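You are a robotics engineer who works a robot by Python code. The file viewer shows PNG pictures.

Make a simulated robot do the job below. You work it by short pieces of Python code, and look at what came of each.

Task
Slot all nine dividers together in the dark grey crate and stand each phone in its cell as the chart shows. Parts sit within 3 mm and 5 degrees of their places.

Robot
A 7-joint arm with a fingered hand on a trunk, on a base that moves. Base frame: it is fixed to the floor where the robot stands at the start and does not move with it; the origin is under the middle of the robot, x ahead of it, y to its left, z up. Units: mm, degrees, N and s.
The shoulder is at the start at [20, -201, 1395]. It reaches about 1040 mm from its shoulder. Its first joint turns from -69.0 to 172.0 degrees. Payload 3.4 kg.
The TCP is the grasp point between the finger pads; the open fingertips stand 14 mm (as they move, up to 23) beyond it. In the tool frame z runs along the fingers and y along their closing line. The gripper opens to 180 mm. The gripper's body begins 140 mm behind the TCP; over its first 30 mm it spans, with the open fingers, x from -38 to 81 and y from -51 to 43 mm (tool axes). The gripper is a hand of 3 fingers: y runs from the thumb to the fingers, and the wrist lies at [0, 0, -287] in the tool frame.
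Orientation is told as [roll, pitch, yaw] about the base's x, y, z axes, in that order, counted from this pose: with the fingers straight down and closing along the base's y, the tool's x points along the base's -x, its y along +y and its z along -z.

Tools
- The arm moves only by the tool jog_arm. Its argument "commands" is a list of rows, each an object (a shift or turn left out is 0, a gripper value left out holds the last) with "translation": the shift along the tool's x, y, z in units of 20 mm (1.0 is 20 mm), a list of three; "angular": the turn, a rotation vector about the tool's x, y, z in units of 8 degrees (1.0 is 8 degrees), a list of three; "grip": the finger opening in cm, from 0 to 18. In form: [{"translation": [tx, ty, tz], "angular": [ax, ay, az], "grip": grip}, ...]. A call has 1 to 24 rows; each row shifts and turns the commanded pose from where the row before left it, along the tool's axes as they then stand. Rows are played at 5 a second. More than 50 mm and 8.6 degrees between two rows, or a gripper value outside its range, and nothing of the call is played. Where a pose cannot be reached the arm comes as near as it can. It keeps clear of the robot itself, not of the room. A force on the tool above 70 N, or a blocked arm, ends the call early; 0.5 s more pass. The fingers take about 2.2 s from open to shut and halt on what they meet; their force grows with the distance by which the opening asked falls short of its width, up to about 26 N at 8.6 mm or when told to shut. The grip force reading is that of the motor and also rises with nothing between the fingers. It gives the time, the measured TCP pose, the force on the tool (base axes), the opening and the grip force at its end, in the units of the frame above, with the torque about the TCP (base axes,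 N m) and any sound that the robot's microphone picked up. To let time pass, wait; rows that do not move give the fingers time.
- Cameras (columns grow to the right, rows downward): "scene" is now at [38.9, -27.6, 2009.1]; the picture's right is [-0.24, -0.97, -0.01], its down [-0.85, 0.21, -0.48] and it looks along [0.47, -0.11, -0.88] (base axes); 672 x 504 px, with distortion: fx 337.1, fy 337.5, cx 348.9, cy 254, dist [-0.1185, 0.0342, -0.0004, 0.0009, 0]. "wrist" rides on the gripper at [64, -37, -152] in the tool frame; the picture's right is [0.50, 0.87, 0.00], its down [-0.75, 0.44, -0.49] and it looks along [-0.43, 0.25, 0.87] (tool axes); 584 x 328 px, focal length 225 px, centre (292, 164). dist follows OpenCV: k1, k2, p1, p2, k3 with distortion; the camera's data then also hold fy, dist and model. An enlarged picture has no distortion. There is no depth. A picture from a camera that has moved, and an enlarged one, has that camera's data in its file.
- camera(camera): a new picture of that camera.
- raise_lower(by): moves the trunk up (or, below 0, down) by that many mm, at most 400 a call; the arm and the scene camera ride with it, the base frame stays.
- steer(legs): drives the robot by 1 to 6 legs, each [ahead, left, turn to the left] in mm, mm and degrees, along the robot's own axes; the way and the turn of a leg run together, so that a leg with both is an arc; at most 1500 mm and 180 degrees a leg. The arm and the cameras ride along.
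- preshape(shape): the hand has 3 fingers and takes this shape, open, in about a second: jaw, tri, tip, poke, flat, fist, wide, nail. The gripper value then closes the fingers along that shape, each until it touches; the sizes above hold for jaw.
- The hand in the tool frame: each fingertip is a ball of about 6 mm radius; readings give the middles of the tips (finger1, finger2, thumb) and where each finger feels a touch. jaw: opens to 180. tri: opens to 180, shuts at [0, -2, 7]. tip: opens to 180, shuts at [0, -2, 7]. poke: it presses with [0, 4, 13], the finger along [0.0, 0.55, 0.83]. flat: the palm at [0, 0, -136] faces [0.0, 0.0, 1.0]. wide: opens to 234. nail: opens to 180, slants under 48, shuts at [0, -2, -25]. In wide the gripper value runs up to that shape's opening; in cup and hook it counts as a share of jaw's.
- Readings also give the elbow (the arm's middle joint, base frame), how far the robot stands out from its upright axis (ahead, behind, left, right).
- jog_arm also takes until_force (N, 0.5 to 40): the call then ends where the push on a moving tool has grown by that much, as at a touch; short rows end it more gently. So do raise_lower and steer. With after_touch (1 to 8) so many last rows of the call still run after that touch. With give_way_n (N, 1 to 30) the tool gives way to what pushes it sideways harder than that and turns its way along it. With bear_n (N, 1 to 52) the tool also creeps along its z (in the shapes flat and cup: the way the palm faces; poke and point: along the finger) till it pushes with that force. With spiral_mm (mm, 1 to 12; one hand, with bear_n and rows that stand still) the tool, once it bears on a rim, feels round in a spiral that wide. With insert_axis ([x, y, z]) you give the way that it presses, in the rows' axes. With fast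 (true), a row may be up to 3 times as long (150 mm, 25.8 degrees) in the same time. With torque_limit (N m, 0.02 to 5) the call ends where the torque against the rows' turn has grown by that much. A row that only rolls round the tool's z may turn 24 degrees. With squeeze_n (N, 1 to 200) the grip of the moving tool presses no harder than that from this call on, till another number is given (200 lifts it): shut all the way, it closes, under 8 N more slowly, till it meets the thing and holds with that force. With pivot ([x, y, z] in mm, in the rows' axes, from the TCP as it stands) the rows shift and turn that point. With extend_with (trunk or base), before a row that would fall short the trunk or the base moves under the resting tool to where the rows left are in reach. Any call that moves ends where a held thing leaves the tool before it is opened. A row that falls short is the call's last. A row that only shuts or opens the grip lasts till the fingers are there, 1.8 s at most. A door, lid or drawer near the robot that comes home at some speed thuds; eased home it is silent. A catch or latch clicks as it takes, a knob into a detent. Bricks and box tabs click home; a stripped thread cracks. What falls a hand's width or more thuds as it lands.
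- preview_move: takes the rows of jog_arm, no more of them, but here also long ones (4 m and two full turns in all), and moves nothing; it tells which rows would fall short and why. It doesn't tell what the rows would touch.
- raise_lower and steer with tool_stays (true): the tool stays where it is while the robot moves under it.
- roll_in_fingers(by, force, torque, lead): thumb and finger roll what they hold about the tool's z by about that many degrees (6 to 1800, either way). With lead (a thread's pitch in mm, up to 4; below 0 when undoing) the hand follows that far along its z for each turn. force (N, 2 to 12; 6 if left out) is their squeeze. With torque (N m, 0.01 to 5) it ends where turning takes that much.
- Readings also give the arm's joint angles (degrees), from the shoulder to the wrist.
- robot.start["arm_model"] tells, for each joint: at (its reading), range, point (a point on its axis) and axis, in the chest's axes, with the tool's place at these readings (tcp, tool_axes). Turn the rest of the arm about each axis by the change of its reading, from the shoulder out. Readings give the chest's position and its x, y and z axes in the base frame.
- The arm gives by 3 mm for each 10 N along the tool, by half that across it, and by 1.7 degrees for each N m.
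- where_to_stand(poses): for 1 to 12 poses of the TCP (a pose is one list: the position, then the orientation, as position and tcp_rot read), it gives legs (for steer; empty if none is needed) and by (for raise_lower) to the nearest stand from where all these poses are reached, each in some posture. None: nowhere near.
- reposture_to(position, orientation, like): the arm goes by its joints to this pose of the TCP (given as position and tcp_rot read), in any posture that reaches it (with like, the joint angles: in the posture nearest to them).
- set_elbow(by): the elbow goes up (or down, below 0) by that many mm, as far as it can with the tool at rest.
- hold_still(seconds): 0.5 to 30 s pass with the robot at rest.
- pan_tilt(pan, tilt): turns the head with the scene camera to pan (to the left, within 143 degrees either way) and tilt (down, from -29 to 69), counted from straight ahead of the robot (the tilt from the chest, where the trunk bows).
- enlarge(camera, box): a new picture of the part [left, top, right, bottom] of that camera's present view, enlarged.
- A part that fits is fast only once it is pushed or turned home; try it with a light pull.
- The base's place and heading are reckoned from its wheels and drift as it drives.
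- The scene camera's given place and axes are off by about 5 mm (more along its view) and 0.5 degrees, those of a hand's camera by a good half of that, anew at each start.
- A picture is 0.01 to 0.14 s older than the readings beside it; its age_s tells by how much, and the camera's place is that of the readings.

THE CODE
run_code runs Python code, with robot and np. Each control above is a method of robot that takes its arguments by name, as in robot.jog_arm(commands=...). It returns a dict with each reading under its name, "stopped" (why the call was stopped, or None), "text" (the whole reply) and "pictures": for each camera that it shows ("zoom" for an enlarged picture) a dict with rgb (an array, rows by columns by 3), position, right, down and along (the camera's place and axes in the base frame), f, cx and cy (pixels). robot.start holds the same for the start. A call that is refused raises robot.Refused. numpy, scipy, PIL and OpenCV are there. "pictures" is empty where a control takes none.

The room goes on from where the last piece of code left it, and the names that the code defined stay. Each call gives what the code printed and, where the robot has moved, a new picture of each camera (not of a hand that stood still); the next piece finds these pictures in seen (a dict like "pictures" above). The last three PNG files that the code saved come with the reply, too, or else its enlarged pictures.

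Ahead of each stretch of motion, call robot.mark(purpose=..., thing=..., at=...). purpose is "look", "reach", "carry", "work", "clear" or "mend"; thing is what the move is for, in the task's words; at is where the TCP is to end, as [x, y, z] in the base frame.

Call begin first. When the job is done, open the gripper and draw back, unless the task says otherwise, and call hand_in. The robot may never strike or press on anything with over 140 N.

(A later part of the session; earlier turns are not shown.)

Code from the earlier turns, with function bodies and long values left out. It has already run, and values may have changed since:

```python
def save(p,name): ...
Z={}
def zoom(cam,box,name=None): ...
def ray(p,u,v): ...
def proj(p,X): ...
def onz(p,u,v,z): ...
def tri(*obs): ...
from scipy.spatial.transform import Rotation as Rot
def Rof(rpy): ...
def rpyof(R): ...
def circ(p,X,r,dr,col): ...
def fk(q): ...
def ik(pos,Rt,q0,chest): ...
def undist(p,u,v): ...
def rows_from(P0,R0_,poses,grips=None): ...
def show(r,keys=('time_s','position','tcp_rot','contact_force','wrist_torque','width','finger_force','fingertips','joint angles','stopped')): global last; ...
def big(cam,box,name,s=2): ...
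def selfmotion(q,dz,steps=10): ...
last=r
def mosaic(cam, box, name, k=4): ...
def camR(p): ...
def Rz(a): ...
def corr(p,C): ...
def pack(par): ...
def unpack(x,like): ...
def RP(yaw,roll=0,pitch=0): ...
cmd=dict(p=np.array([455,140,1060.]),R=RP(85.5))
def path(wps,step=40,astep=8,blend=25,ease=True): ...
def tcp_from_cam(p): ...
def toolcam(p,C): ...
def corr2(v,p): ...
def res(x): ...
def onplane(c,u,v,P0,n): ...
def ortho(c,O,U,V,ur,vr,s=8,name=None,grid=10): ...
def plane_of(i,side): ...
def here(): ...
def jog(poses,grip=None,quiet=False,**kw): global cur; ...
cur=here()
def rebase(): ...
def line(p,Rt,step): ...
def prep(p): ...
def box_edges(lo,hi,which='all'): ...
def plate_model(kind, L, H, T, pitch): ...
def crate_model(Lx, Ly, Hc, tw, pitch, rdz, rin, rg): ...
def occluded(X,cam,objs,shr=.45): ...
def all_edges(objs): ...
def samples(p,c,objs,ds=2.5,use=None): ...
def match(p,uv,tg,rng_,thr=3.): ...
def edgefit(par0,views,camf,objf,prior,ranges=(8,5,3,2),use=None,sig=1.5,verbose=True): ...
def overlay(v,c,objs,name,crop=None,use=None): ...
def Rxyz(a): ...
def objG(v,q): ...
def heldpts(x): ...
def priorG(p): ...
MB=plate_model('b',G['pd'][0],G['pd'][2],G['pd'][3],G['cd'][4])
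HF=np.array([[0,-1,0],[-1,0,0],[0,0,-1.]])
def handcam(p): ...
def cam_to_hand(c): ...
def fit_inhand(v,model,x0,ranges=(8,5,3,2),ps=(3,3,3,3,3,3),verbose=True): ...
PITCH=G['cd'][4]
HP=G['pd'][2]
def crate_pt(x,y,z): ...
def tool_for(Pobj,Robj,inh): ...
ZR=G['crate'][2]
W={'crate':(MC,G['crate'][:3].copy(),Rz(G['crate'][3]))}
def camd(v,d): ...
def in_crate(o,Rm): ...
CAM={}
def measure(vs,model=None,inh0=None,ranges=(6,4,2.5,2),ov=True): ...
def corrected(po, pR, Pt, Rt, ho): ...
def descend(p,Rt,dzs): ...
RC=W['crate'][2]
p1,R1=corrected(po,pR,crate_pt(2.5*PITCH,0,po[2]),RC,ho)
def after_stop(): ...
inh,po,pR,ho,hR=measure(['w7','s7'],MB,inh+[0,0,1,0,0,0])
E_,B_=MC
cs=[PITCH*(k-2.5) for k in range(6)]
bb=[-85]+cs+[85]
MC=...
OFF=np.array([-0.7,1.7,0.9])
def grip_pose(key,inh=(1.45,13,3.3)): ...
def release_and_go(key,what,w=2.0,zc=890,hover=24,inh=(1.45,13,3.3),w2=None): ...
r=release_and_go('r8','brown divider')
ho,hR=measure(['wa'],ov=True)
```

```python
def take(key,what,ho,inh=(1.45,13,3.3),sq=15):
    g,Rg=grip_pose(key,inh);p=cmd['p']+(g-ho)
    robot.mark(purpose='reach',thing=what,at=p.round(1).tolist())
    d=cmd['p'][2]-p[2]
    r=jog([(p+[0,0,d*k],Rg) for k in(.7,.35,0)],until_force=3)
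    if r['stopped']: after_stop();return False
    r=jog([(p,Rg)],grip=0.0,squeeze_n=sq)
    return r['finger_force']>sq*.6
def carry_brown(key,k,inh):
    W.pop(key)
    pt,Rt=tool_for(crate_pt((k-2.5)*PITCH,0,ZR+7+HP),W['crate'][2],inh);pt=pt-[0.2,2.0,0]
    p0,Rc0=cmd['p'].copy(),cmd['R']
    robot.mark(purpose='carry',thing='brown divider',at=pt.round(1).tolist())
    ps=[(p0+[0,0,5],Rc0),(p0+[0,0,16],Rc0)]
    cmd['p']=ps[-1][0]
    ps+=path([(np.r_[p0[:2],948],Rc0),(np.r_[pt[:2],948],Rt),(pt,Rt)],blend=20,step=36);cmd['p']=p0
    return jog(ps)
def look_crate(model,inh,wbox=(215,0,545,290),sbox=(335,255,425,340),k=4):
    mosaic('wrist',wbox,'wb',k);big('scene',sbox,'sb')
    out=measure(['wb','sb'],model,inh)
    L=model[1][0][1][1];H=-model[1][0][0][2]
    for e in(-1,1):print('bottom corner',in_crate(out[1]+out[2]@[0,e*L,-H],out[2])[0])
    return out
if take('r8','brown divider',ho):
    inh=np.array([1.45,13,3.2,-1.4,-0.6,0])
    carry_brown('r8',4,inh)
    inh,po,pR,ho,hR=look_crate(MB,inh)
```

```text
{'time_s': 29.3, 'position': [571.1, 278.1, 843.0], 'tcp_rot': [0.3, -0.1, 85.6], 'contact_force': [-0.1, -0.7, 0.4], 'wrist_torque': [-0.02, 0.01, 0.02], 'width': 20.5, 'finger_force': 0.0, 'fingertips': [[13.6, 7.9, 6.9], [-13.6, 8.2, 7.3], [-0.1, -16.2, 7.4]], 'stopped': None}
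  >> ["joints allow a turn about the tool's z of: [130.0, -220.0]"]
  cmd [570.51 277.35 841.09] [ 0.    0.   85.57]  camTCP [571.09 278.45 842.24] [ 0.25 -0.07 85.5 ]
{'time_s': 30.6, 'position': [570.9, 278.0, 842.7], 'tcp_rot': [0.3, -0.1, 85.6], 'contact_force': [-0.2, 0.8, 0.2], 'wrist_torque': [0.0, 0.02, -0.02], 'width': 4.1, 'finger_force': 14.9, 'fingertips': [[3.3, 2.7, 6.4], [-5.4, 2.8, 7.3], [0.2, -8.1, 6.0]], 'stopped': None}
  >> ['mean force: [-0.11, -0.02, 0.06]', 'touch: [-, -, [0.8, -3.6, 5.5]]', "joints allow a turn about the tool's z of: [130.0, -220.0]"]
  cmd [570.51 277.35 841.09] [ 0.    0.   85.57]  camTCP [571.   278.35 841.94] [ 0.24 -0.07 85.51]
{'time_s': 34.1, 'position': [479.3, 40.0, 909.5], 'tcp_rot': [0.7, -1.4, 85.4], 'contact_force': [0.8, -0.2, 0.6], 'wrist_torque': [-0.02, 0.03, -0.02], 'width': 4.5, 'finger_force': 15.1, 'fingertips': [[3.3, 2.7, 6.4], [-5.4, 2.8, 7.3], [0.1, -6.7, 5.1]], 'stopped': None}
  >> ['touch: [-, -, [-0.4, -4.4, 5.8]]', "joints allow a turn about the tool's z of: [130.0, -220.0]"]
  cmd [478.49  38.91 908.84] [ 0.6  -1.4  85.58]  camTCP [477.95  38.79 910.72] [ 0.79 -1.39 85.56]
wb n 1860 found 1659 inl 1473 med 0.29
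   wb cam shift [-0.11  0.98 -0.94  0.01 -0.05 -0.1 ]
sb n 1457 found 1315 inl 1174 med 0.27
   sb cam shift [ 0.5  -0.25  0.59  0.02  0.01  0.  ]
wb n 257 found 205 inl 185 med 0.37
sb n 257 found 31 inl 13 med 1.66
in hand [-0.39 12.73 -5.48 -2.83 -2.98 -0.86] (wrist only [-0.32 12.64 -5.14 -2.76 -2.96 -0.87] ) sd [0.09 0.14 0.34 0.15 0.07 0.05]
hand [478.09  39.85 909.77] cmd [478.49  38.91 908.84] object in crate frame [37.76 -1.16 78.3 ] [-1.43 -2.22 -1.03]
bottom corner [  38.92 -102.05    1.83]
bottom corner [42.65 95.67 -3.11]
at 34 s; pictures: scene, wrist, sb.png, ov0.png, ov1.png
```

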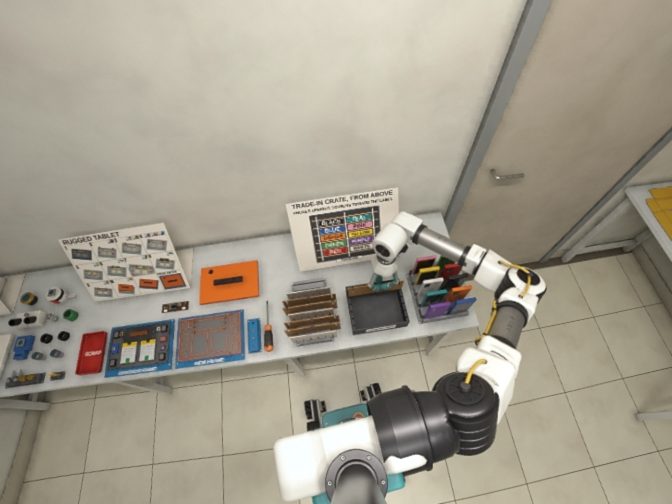

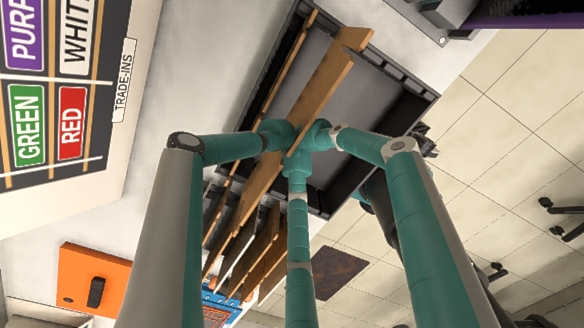

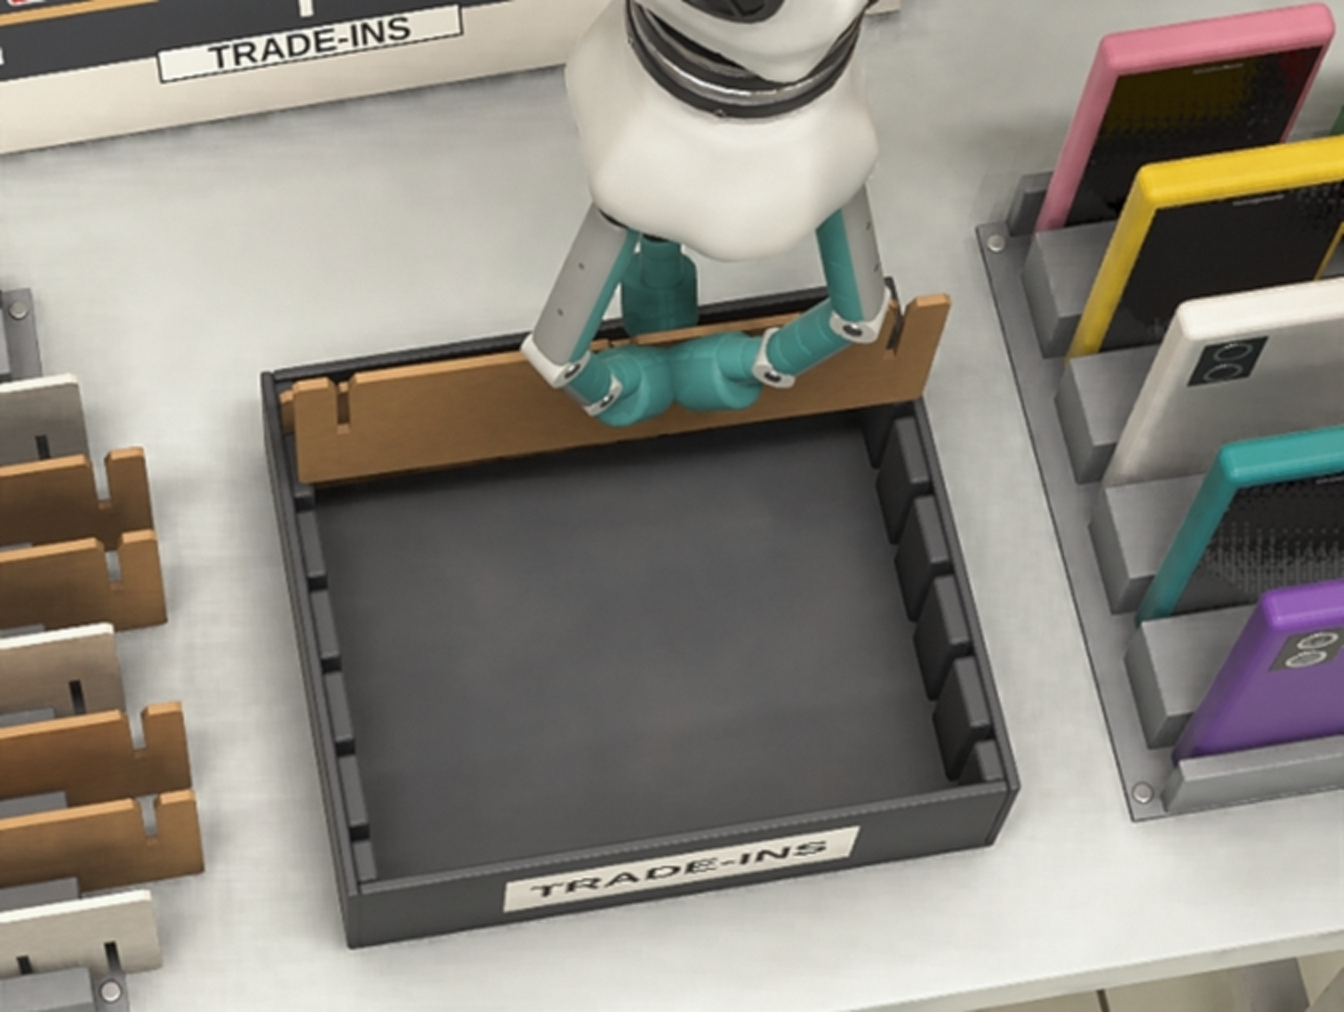

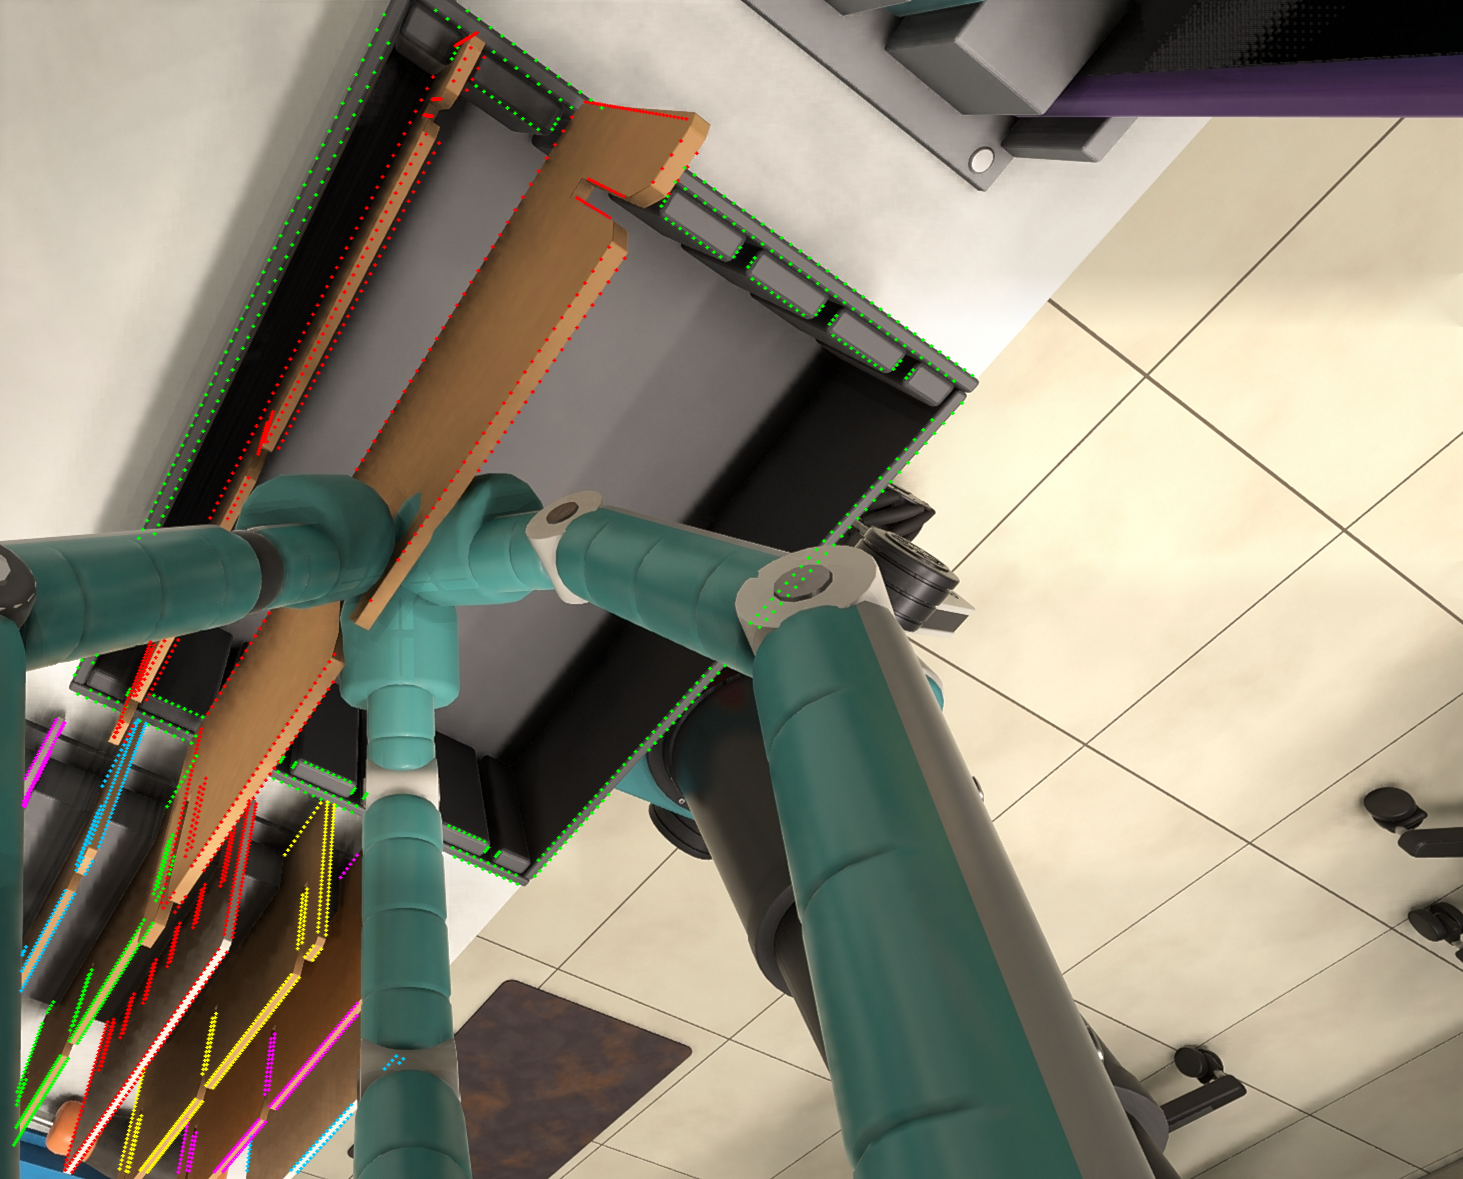

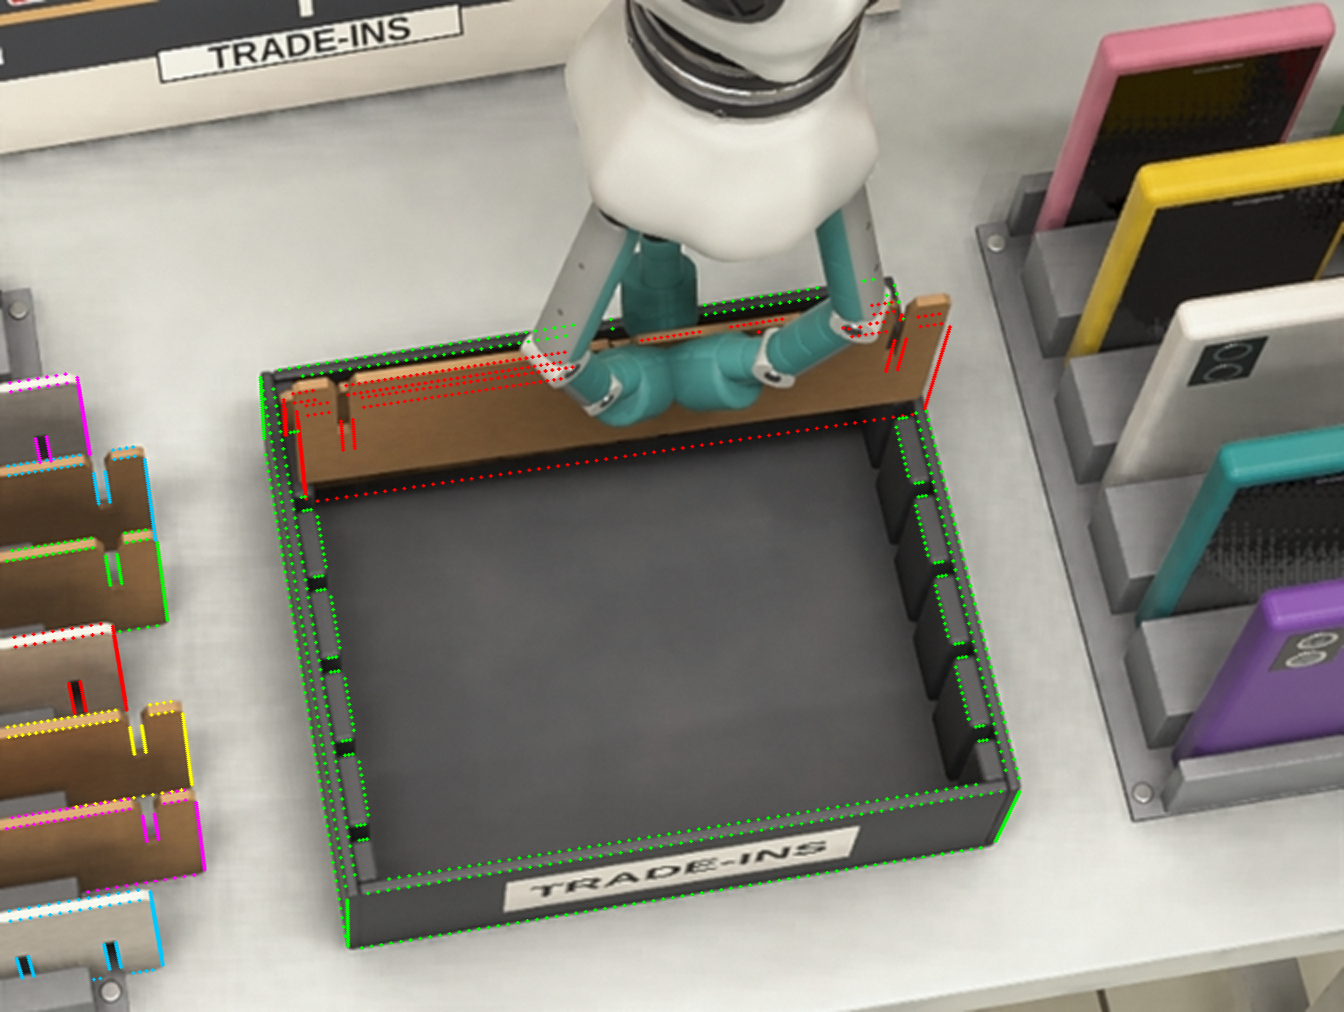

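```python
def score(vs,camf,ob,use=None):
    tot=0;o=[]
    for v in vs:
        p=prep(Z[v]);ei,tt,uv,tg,oi=samples(p,camf(v),ob,use=use)
        if len(ei)==0: o.append((0,0));continue
        m,nr,ok,w=match(p,uv,tg,2.5);e=np.abs(((m-uv)*nr).sum(1));g=np.where(ok,np.exp(-.5*(e/1.0)**2),0)
        tot+=g.sum()-.3*len(g);o.append((round(float(g.mean()),2),len(g)))
    return tot,o
RNG=np.random.default_rng(0)
def fit_obj(vs,model,o,Rm,h0,blk,n=10,sp=(1.2,1.2,1.0,1.2,1.5,1.0),ps=(2,2,2,2.5,2.5,2.5)):
    h0=np.array(h0,float);of=lambda v,q:[(model,o+Rm@q['h'][:3],Rm@Rxyz(q['h'][3:]))]+blk
    out=[]
    for i in range(n):
        x=h0+(RNG.normal(size=6)*sp if i else 0)
        try: p,sd=edgefit(dict(h=x),vs,lambda v,q:CAM[v],of,lambda q:(q['h']-h0)/ps,ranges=(12,8,5,3,2) if i%2==0 else (7,5,3,2),verbose=False)
        except Exception as e: continue
        out.append((score(vs,lambda v:CAM[v],of(None,p)),p['h'],sd['h']))
    out.sort(key=lambda t:-t[0][0])
    for t in out[:3]:print('    ',round(t[0][0]),t[0][1],t[1])
    return out[0][1]
def measure(vs,model=None,inh0=None,ranges=(6,4,2.5,2),ov=True,n=10):
    stat=list(W.values());wv=vs[0];blk=[]
    if model is not None:
        h=np.array(inh0,float);o,Rm=cam_to_hand(camd(wv,np.zeros(6)));lo,hi=model[1][0]
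        blk=[(([],[(np.array(lo)-1.5,np.array(hi)+1.5)]),o+Rm@h[:3],Rm@Rxyz(h[3:]))]
    ob=stat+blk
    for v in vs:
        p,_=edgefit(dict(d=np.zeros(6)),[v],lambda v,q:camd(v,q['d']),lambda v,q:ob,lambda q:q['d']/[1,1,1,.1,.1,.1],ranges=ranges)
        CAM[v]=camd(v,p['d']);print('  ',v,'cam shift',p['d'])
    o,Rm=cam_to_hand(CAM[wv]) if Z[wv]['cam']=='wrist' else (None,None)
    if model is None:
        if ov:
            for i,v in enumerate(vs):overlay(v,CAM[v],ob,'ov%d'%i)
        return o,Rm
    h2=fit_obj(vs,model,o,Rm,h,[(([],m[1]),a,b) for m,a,b in stat],n=n)
    po,pR=o+Rm@h2[:3],Rm@Rxyz(h2[3:])
    print('hand-cmd',o-cmd['p'],'object in crate frame',*in_crate(po,pR))
    if ov:
        for i,v in enumerate(vs):overlay(v,CAM[v],[(model,po,pR)]+stat,'ov%d'%i,use=[0,1])
    return h2,po,pR,o,Rm
def corners(model,po,pR):
    L=model[1][0][1][1];H=-model[1][0][0][2]
    for e in(-1,1):print('bottom corner',in_crate(po+pR@[0,e*L,-H],pR)[0])
W['c5']=(MB,crate_pt(2.5*PITCH,-.3,ZR+22),W['crate'][2])
inh,po,pR,ho,hR=measure(['wb','sb'],MB,[1.45,13,3.2,-1.4,-0.6,0]);corners(MB,po,pR)
```

```text
wb n 1798 found 1690 inl 1561 med 0.32
   wb cam shift [-0.36  1.01 -0.87 -0.   -0.09 -0.12]
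sb n 1365 found 1287 inl 1149 med 0.26
   sb cam shift [ 0.48 -0.31  0.55  0.02  0.01  0.  ]
     263 [(0.8, 259), (0.8, 272)] [ 2.42 13.46  5.13 -1.98 -2.03 -1.06]
     263 [(0.8, 259), (0.79, 272)] [ 2.42 13.46  5.13 -1.98 -2.04 -1.06]
     262 [(0.8, 259), (0.79, 272)] [ 2.42 13.46  5.13 -1.98 -2.03 -1.06]
hand-cmd [-0.54  0.95  0.97] object in crate frame [40.58 -0.69 88.91] [-0.6  -1.3  -1.23]
bottom corner [  40.21 -100.43   10.94]
bottom corner [44.49 97.32  8.88]
at 34 s; pictures: ov0.png, ov1.png
```

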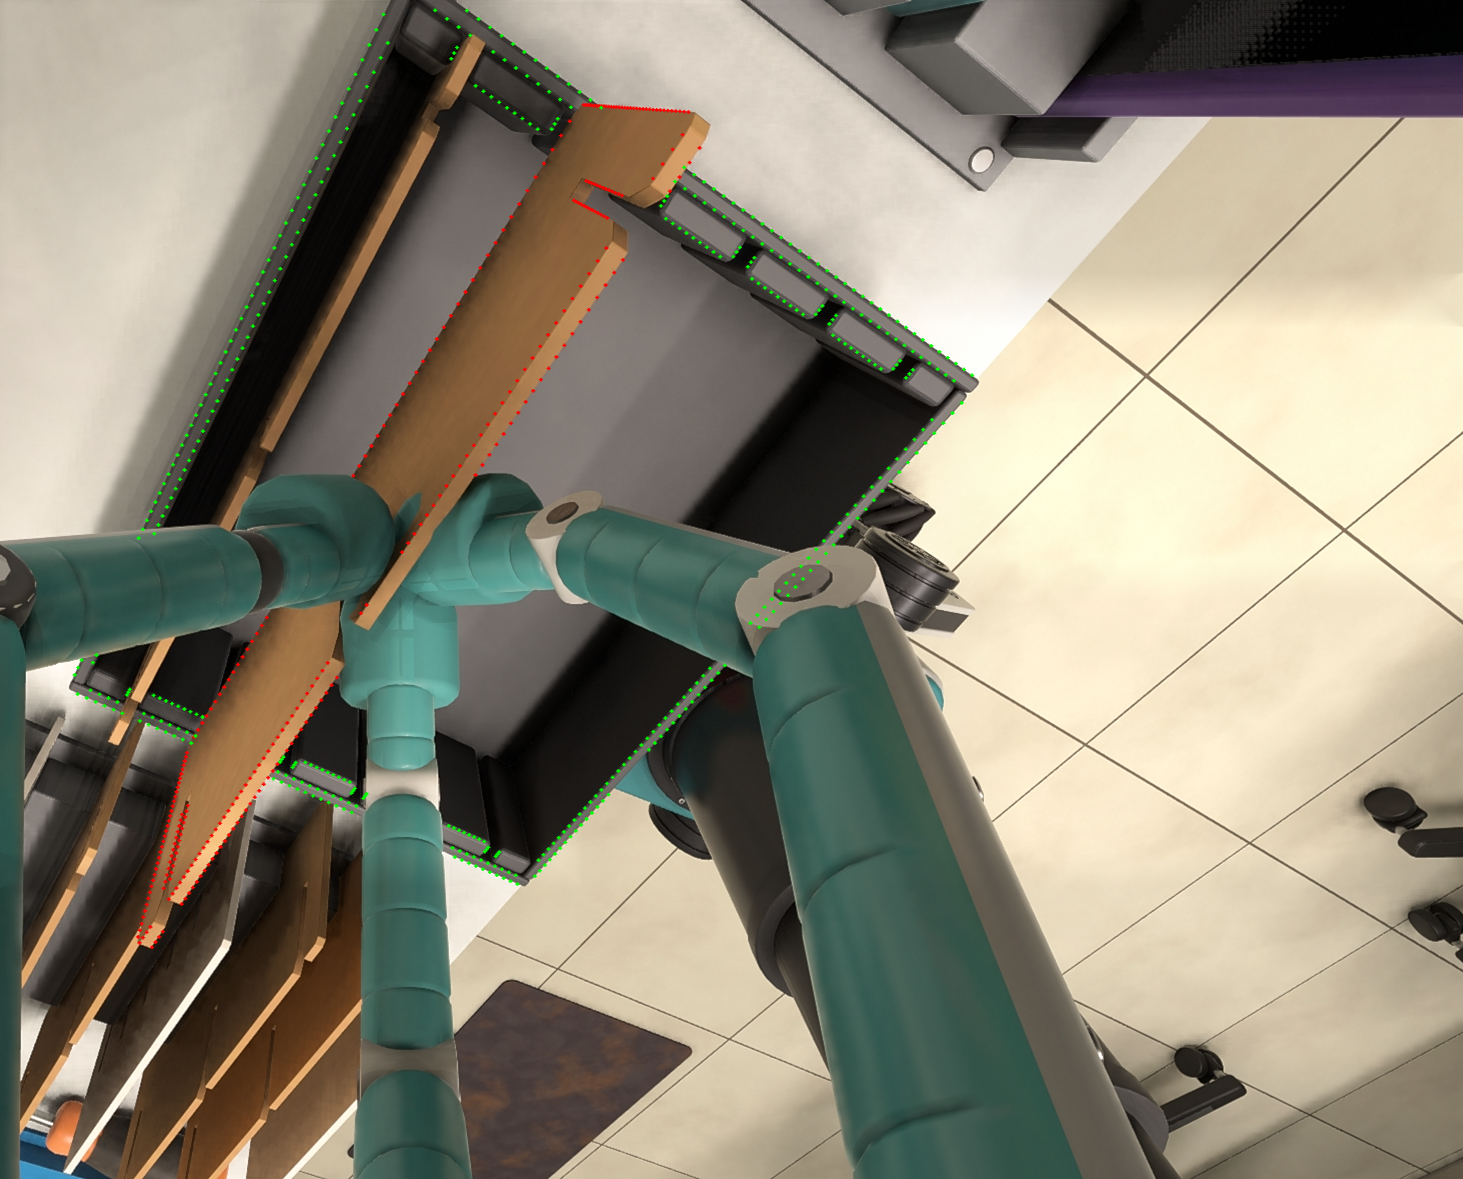

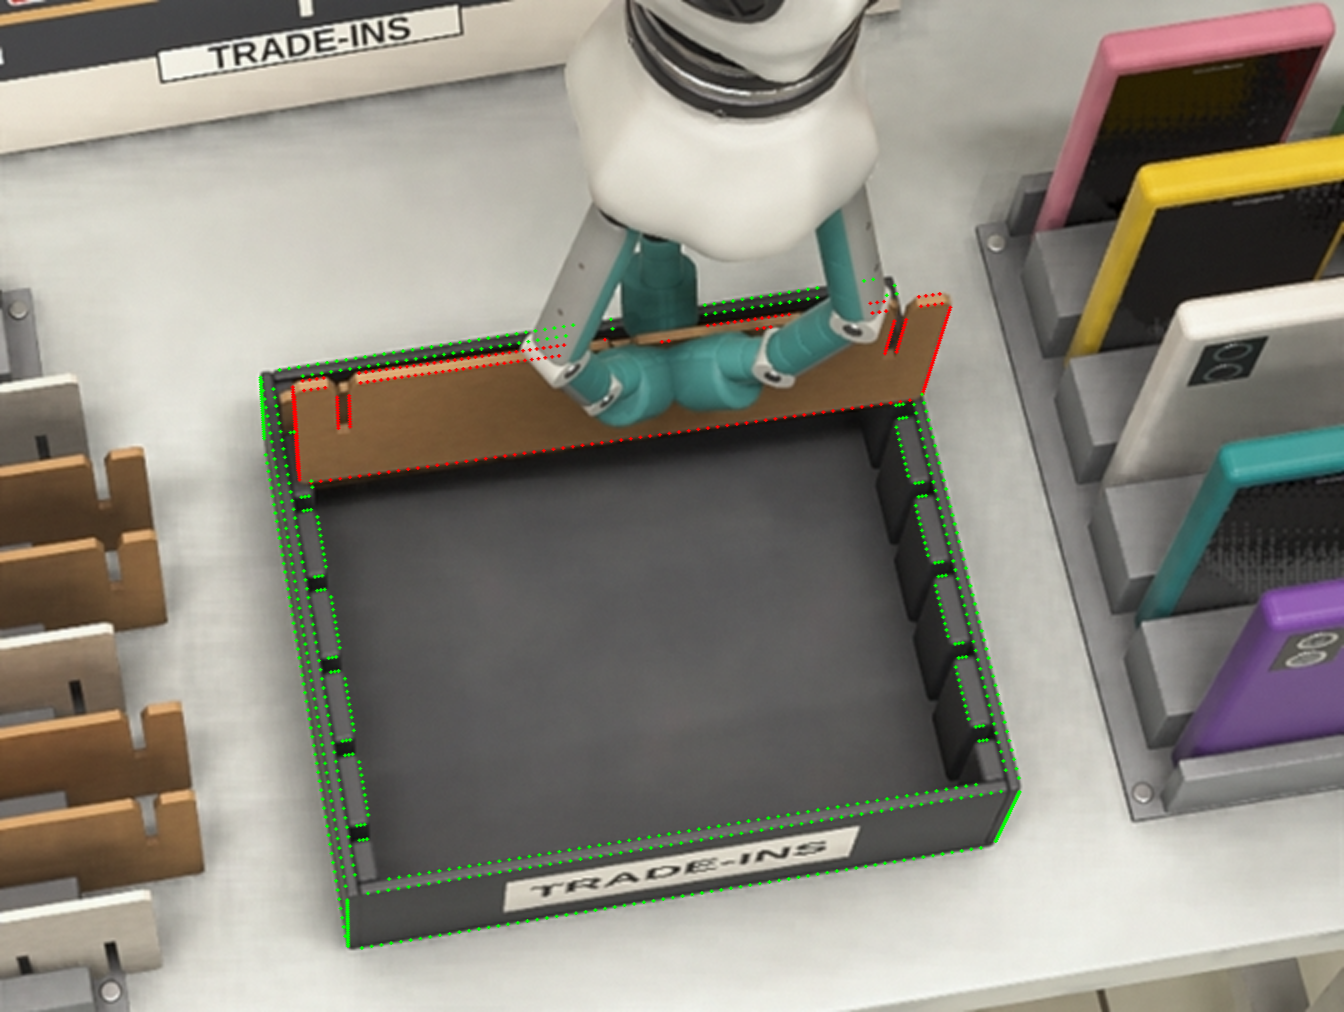

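```python
def align(x,y,ztop,Robj,what):
    p1,R1=corrected(po,pR,crate_pt(x,y,ztop),Robj,ho);print('shift',p1-cmd['p'],rpyof(R1))
    robot.mark(purpose='carry',thing=what,at=p1.round(1).tolist())
    return jog(line(p1,R1,4))
def look_crate(model,inh,wbox=(215,0,545,290),sbox=(335,255,425,340),k=4,n=6,ov=False):
    mosaic('wrist',wbox,'wb',k);big('scene',sbox,'sb')
    out=measure(['wb','sb'],model,inh,n=n,ov=ov);corners(model,out[1],out[2]);return out
align(1.5*PITCH,0,ZR+HP+3.5,W['crate'][2],'brown divider')
inh,po,pR,ho,hR=look_crate(MB,inh,n=3)
```

```text
shift [-0.16  0.71 -6.48] [ 1.89 -2.02 86.77]
{'time_s': 35.0, 'position': [478.3, 38.5, 902.3], 'tcp_rot': [1.8, -2.2, 86.8], 'contact_force': [-1.0, 0.1, -0.3], 'wrist_torque': [0.03, 0.0, 0.02], 'width': 4.5, 'finger_force': 14.8, 'fingertips': [[3.3, 2.7, 6.4], [-5.4, 2.8, 7.3], [0.1, -6.7, 5.1]], 'stopped': None}
  >> ['touch: [-, -, [-0.2, -4.2, 6.0]]', "joints allow a turn about the tool's z of: [130.0, -210.0]"]
  cmd [478.33  39.63 902.36] [ 1.89 -2.02 86.77]  camTCP [477.17  39.05 901.77] [ 1.81 -2.17 86.86]
wb n 1701 found 1633 inl 1470 med 0.32
   wb cam shift [ 0.11  0.99  1.42  0.03 -0.05 -0.09]
sb n 1411 found 1326 inl 1156 med 0.26
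   sb cam shift [ 0.48 -0.42  0.47  0.02  0.01  0.  ]
     266 [(0.82, 259), (0.78, 271)] [ 2.36 13.48  4.94 -2.06 -2.14 -1.09]
     266 [(0.82, 259), (0.78, 271)] [ 2.36 13.48  4.94 -2.06 -2.14 -1.09]
     265 [(0.82, 259), (0.78, 271)] [ 2.36 13.48  4.95 -2.06 -2.14 -1.09]
hand-cmd [-0.83  0.55  0.84] object in crate frame [39.82 -0.41 82.26] [ 0.1  -0.33  0.1 ]
bottom corner [ 40.45 -99.18   3.07]
bottom corner [40.11 98.63  3.41]
at 35 s; pictures: scene, wrist, wb.png, sb.png
```

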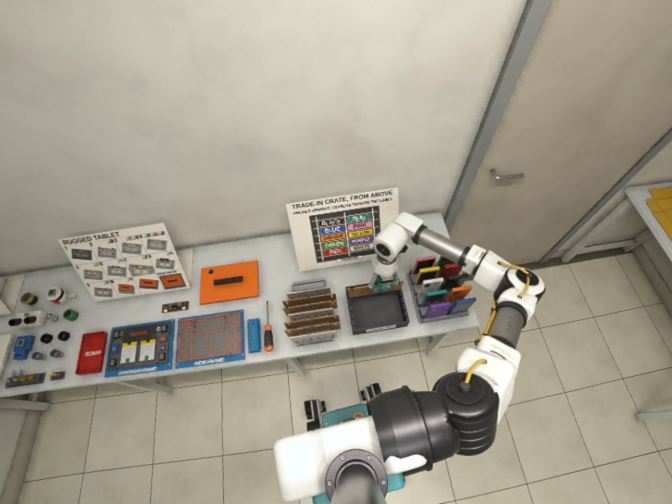

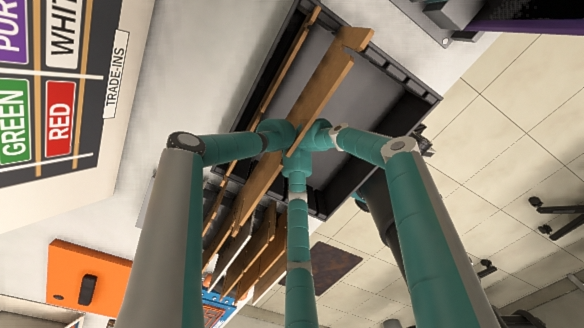

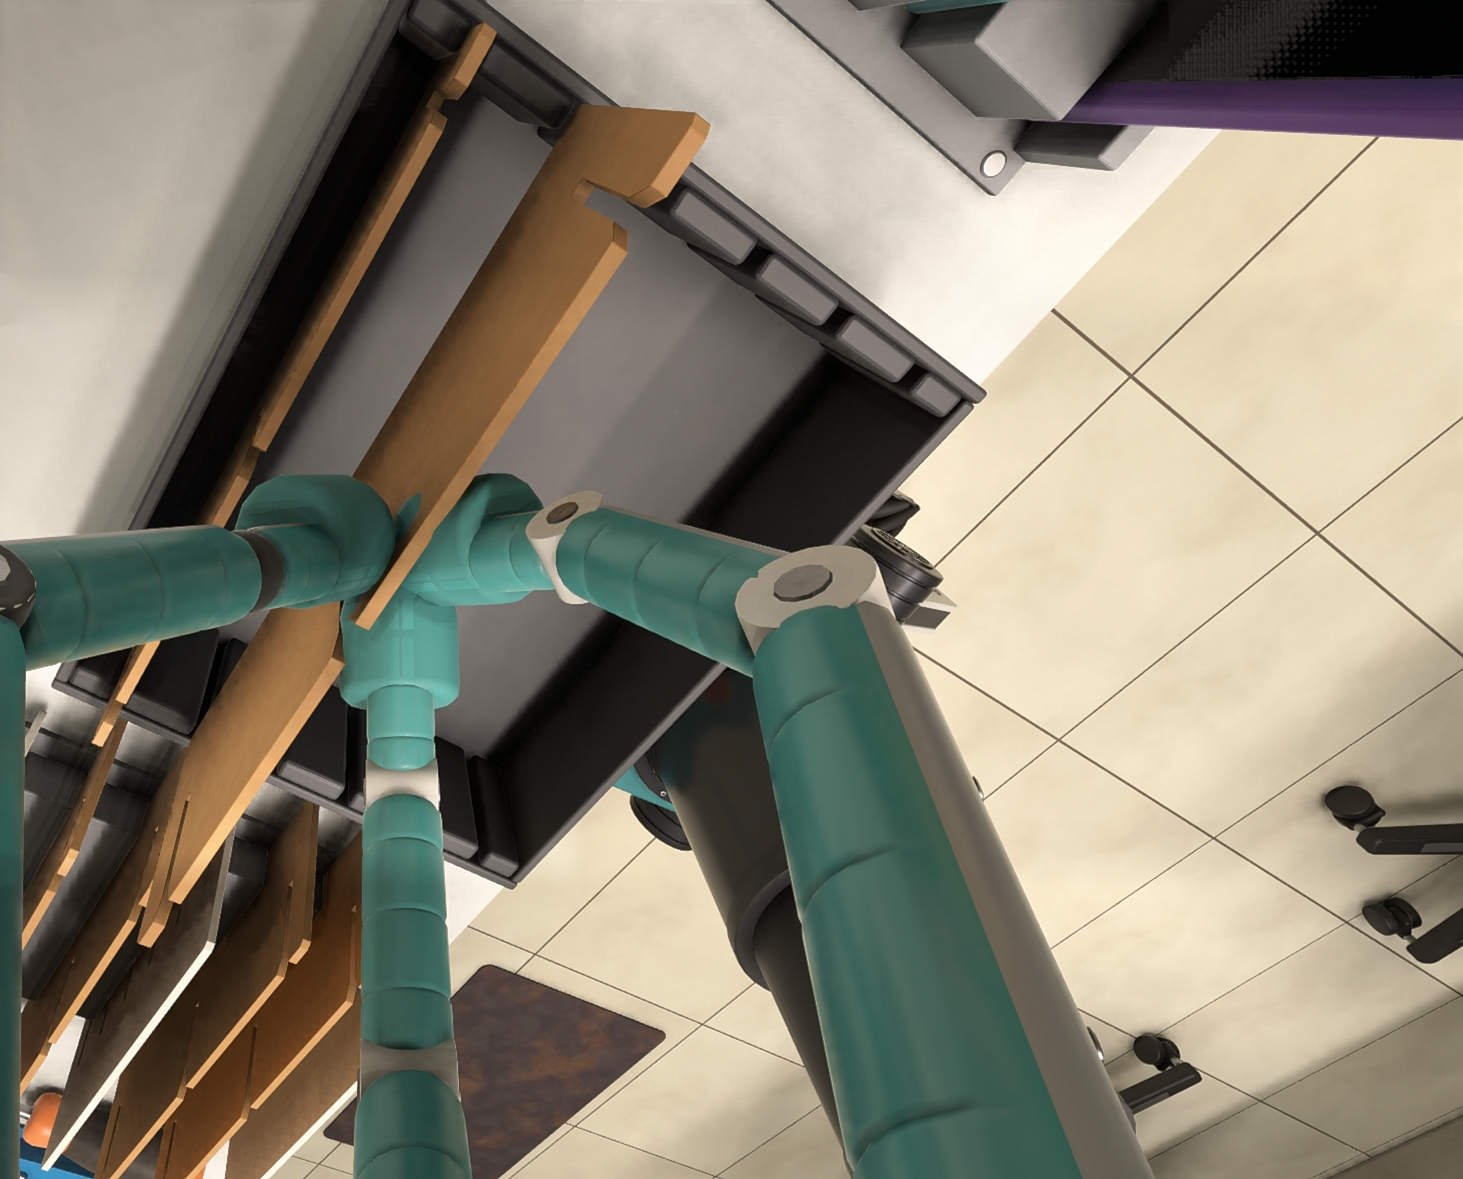

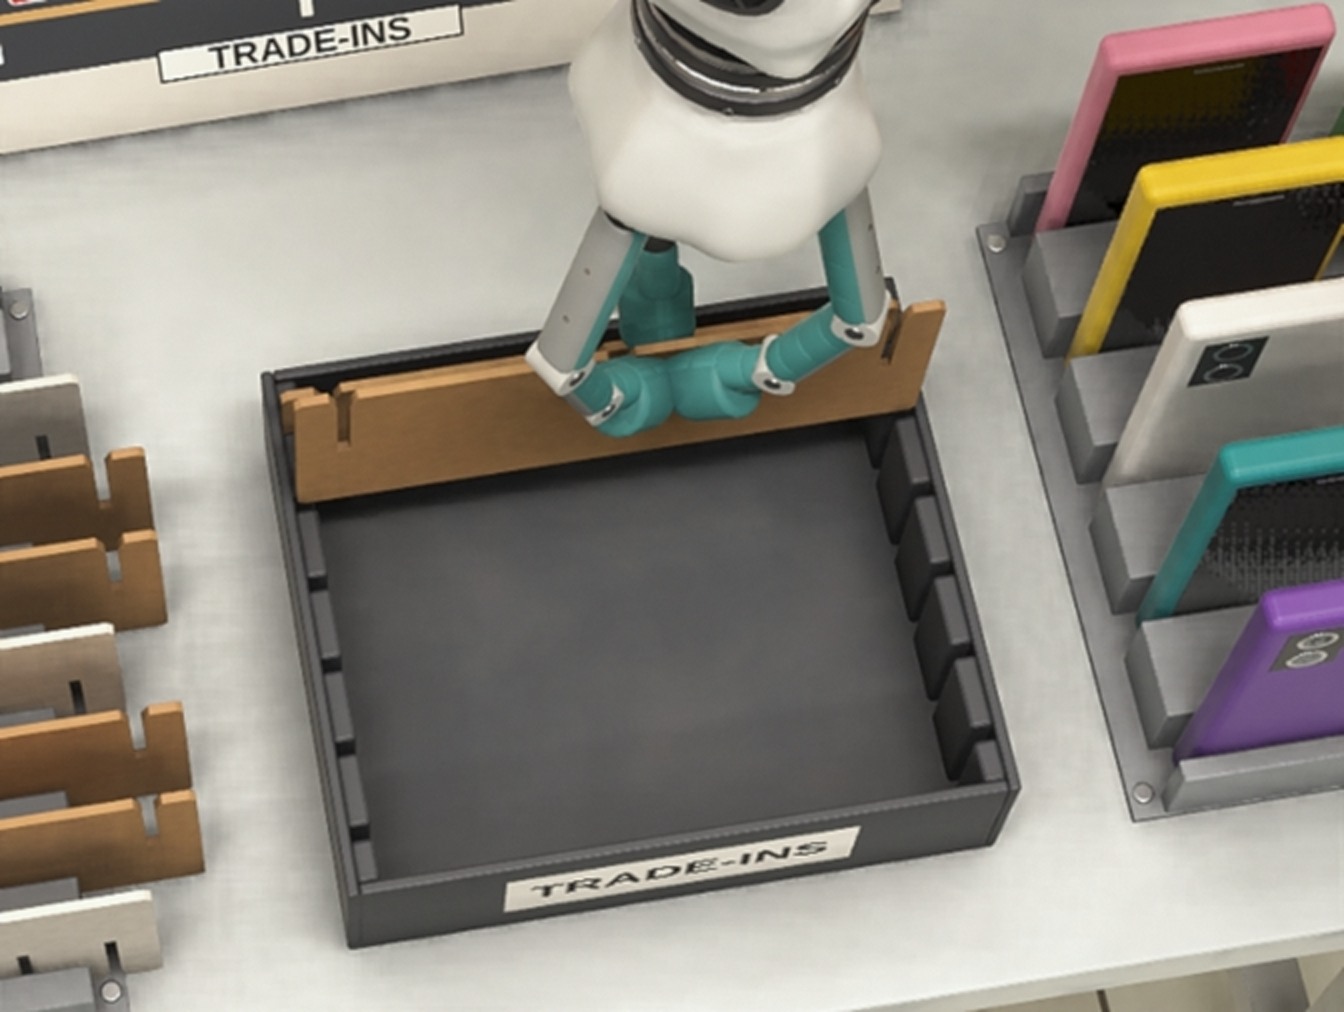

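```python
ZSEAT=ZR+22
def insert(x,y,Robj,what,zseat=None,extra=0.8,force=3,slow=(1.5,4,7,11)):
    zseat=ZSEAT if zseat is None else zseat
    p1,R1=corrected(po,pR,crate_pt(x,y,po[2]),Robj,ho);D=po[2]-zseat+extra
    dz=list(slow)+list(np.linspace(slow[-1],D-5,6)[1:])+[D-2,D]
    robot.mark(purpose='carry',thing=what,at=(p1-[0,0,D]).round(1).tolist())
    r=jog(descend(p1,R1,dz),until_force=force)
    if r['stopped']: after_stop()
    left=cmd['p'][2]-(p1[2]-D)-extra;print('left to go',left)
    return left
def look_rack(key,inh=(1.45,13,3.3)):
    mosaic('wrist',[205,0,520,280],'wa',3)
    ho,hR=measure(['wa'],ov=False);print('hand-cmd',ho-cmd['p'],'to go',grip_pose(key,inh)[0]-ho);return ho
left=insert(1.5*PITCH,0,W['crate'][2],'brown divider')
if left<1.5:
    W['c4']=(MB,crate_pt(1.5*PITCH,0,ZSEAT),W['crate'][2])
    release_and_go('r6','brown divider',w=1.8,inh=(2,15,3.3));ho=look_rack('r6',(2,15,3.3));big('scene',(335,265,425,340),'sc')
```

```text
{'time_s': 38.4, 'position': [477.7, 40.5, 842.0], 'tcp_rot': [2.3, -1.7, 86.8], 'contact_force': [-0.3, -0.8, 0.8], 'wrist_torque': [0.0, 0.0, -0.02], 'width': 4.6, 'finger_force': 14.8, 'fingertips': [[3.3, 2.7, 6.4], [-3.7, 3.0, 6.7], [0.1, -6.7, 5.1]], 'stopped': None}
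  >> ['touch: [-, -, [-0.3, -3.7, 6.0]]', "joints allow a turn about the tool's z of: [160.0, -210.0]"]
  cmd [478.68  40.01 841.34] [ 2.22 -1.93 86.66]  camTCP [479.01  40.87 843.21] [ 2.47 -1.79 86.85]
left to go -0.8
{'time_s': 40.1, 'position': [477.4, 40.8, 842.0], 'tcp_rot': [2.3, -1.7, 86.8], 'contact_force': [-2.1, 0.8, 0.3], 'wrist_torque': [0.01, -0.02, 0.0], 'width': 19.4, 'finger_force': 0.1, 'fingertips': [[12.7, 7.9, 6.6], [-12.9, 8.4, 6.2], [0.1, -14.5, 7.2]], 'stopped': None}
  >> ['mean force: [-0.5, -0.13, 0.48]', 'touch: [-, -, [-0.6, -29.0, -4.9]]', "joints allow a turn about the tool's z of: [160.0, -210.0]"]
  cmd [478.68  40.01 841.34] [ 2.22 -1.93 86.66]  camTCP [478.62  41.21 843.2 ] [ 2.43 -1.81 86.85]
{'time_s': 42.8, 'position': [514.8, 277.0, 867.8], 'tcp_rot': [0.3, 0.0, 85.6], 'contact_force': [-0.5, 0.4, -1.3], 'wrist_torque': [-0.04, -0.02, 0.0], 'width': 17.5, 'finger_force': 0.1, 'fingertips': [[12.7, 7.9, 6.6], [-12.9, 8.4, 6.2], [-0.1, -16.0, 8.9]], 'stopped': None}
  >> ["joints allow a turn about the tool's z of: [140.0, -230.0]"]
  cmd [514.88 278.24 866.07] [ 0.    0.   85.57]  camTCP [514.97 278.23 867.41] [ 0.23  0.03 85.56]
wa n 1528 found 1471 inl 1417 med 0.21
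   wa cam shift [-0.74 -1.33  0.73  0.12  0.01  0.07]
hand-cmd [-0.77 -1.04  2.22] to go [  0.07   2.74 -25.32]
at 43 s; pictures: scene, wrist, wa.png, sc.png
```

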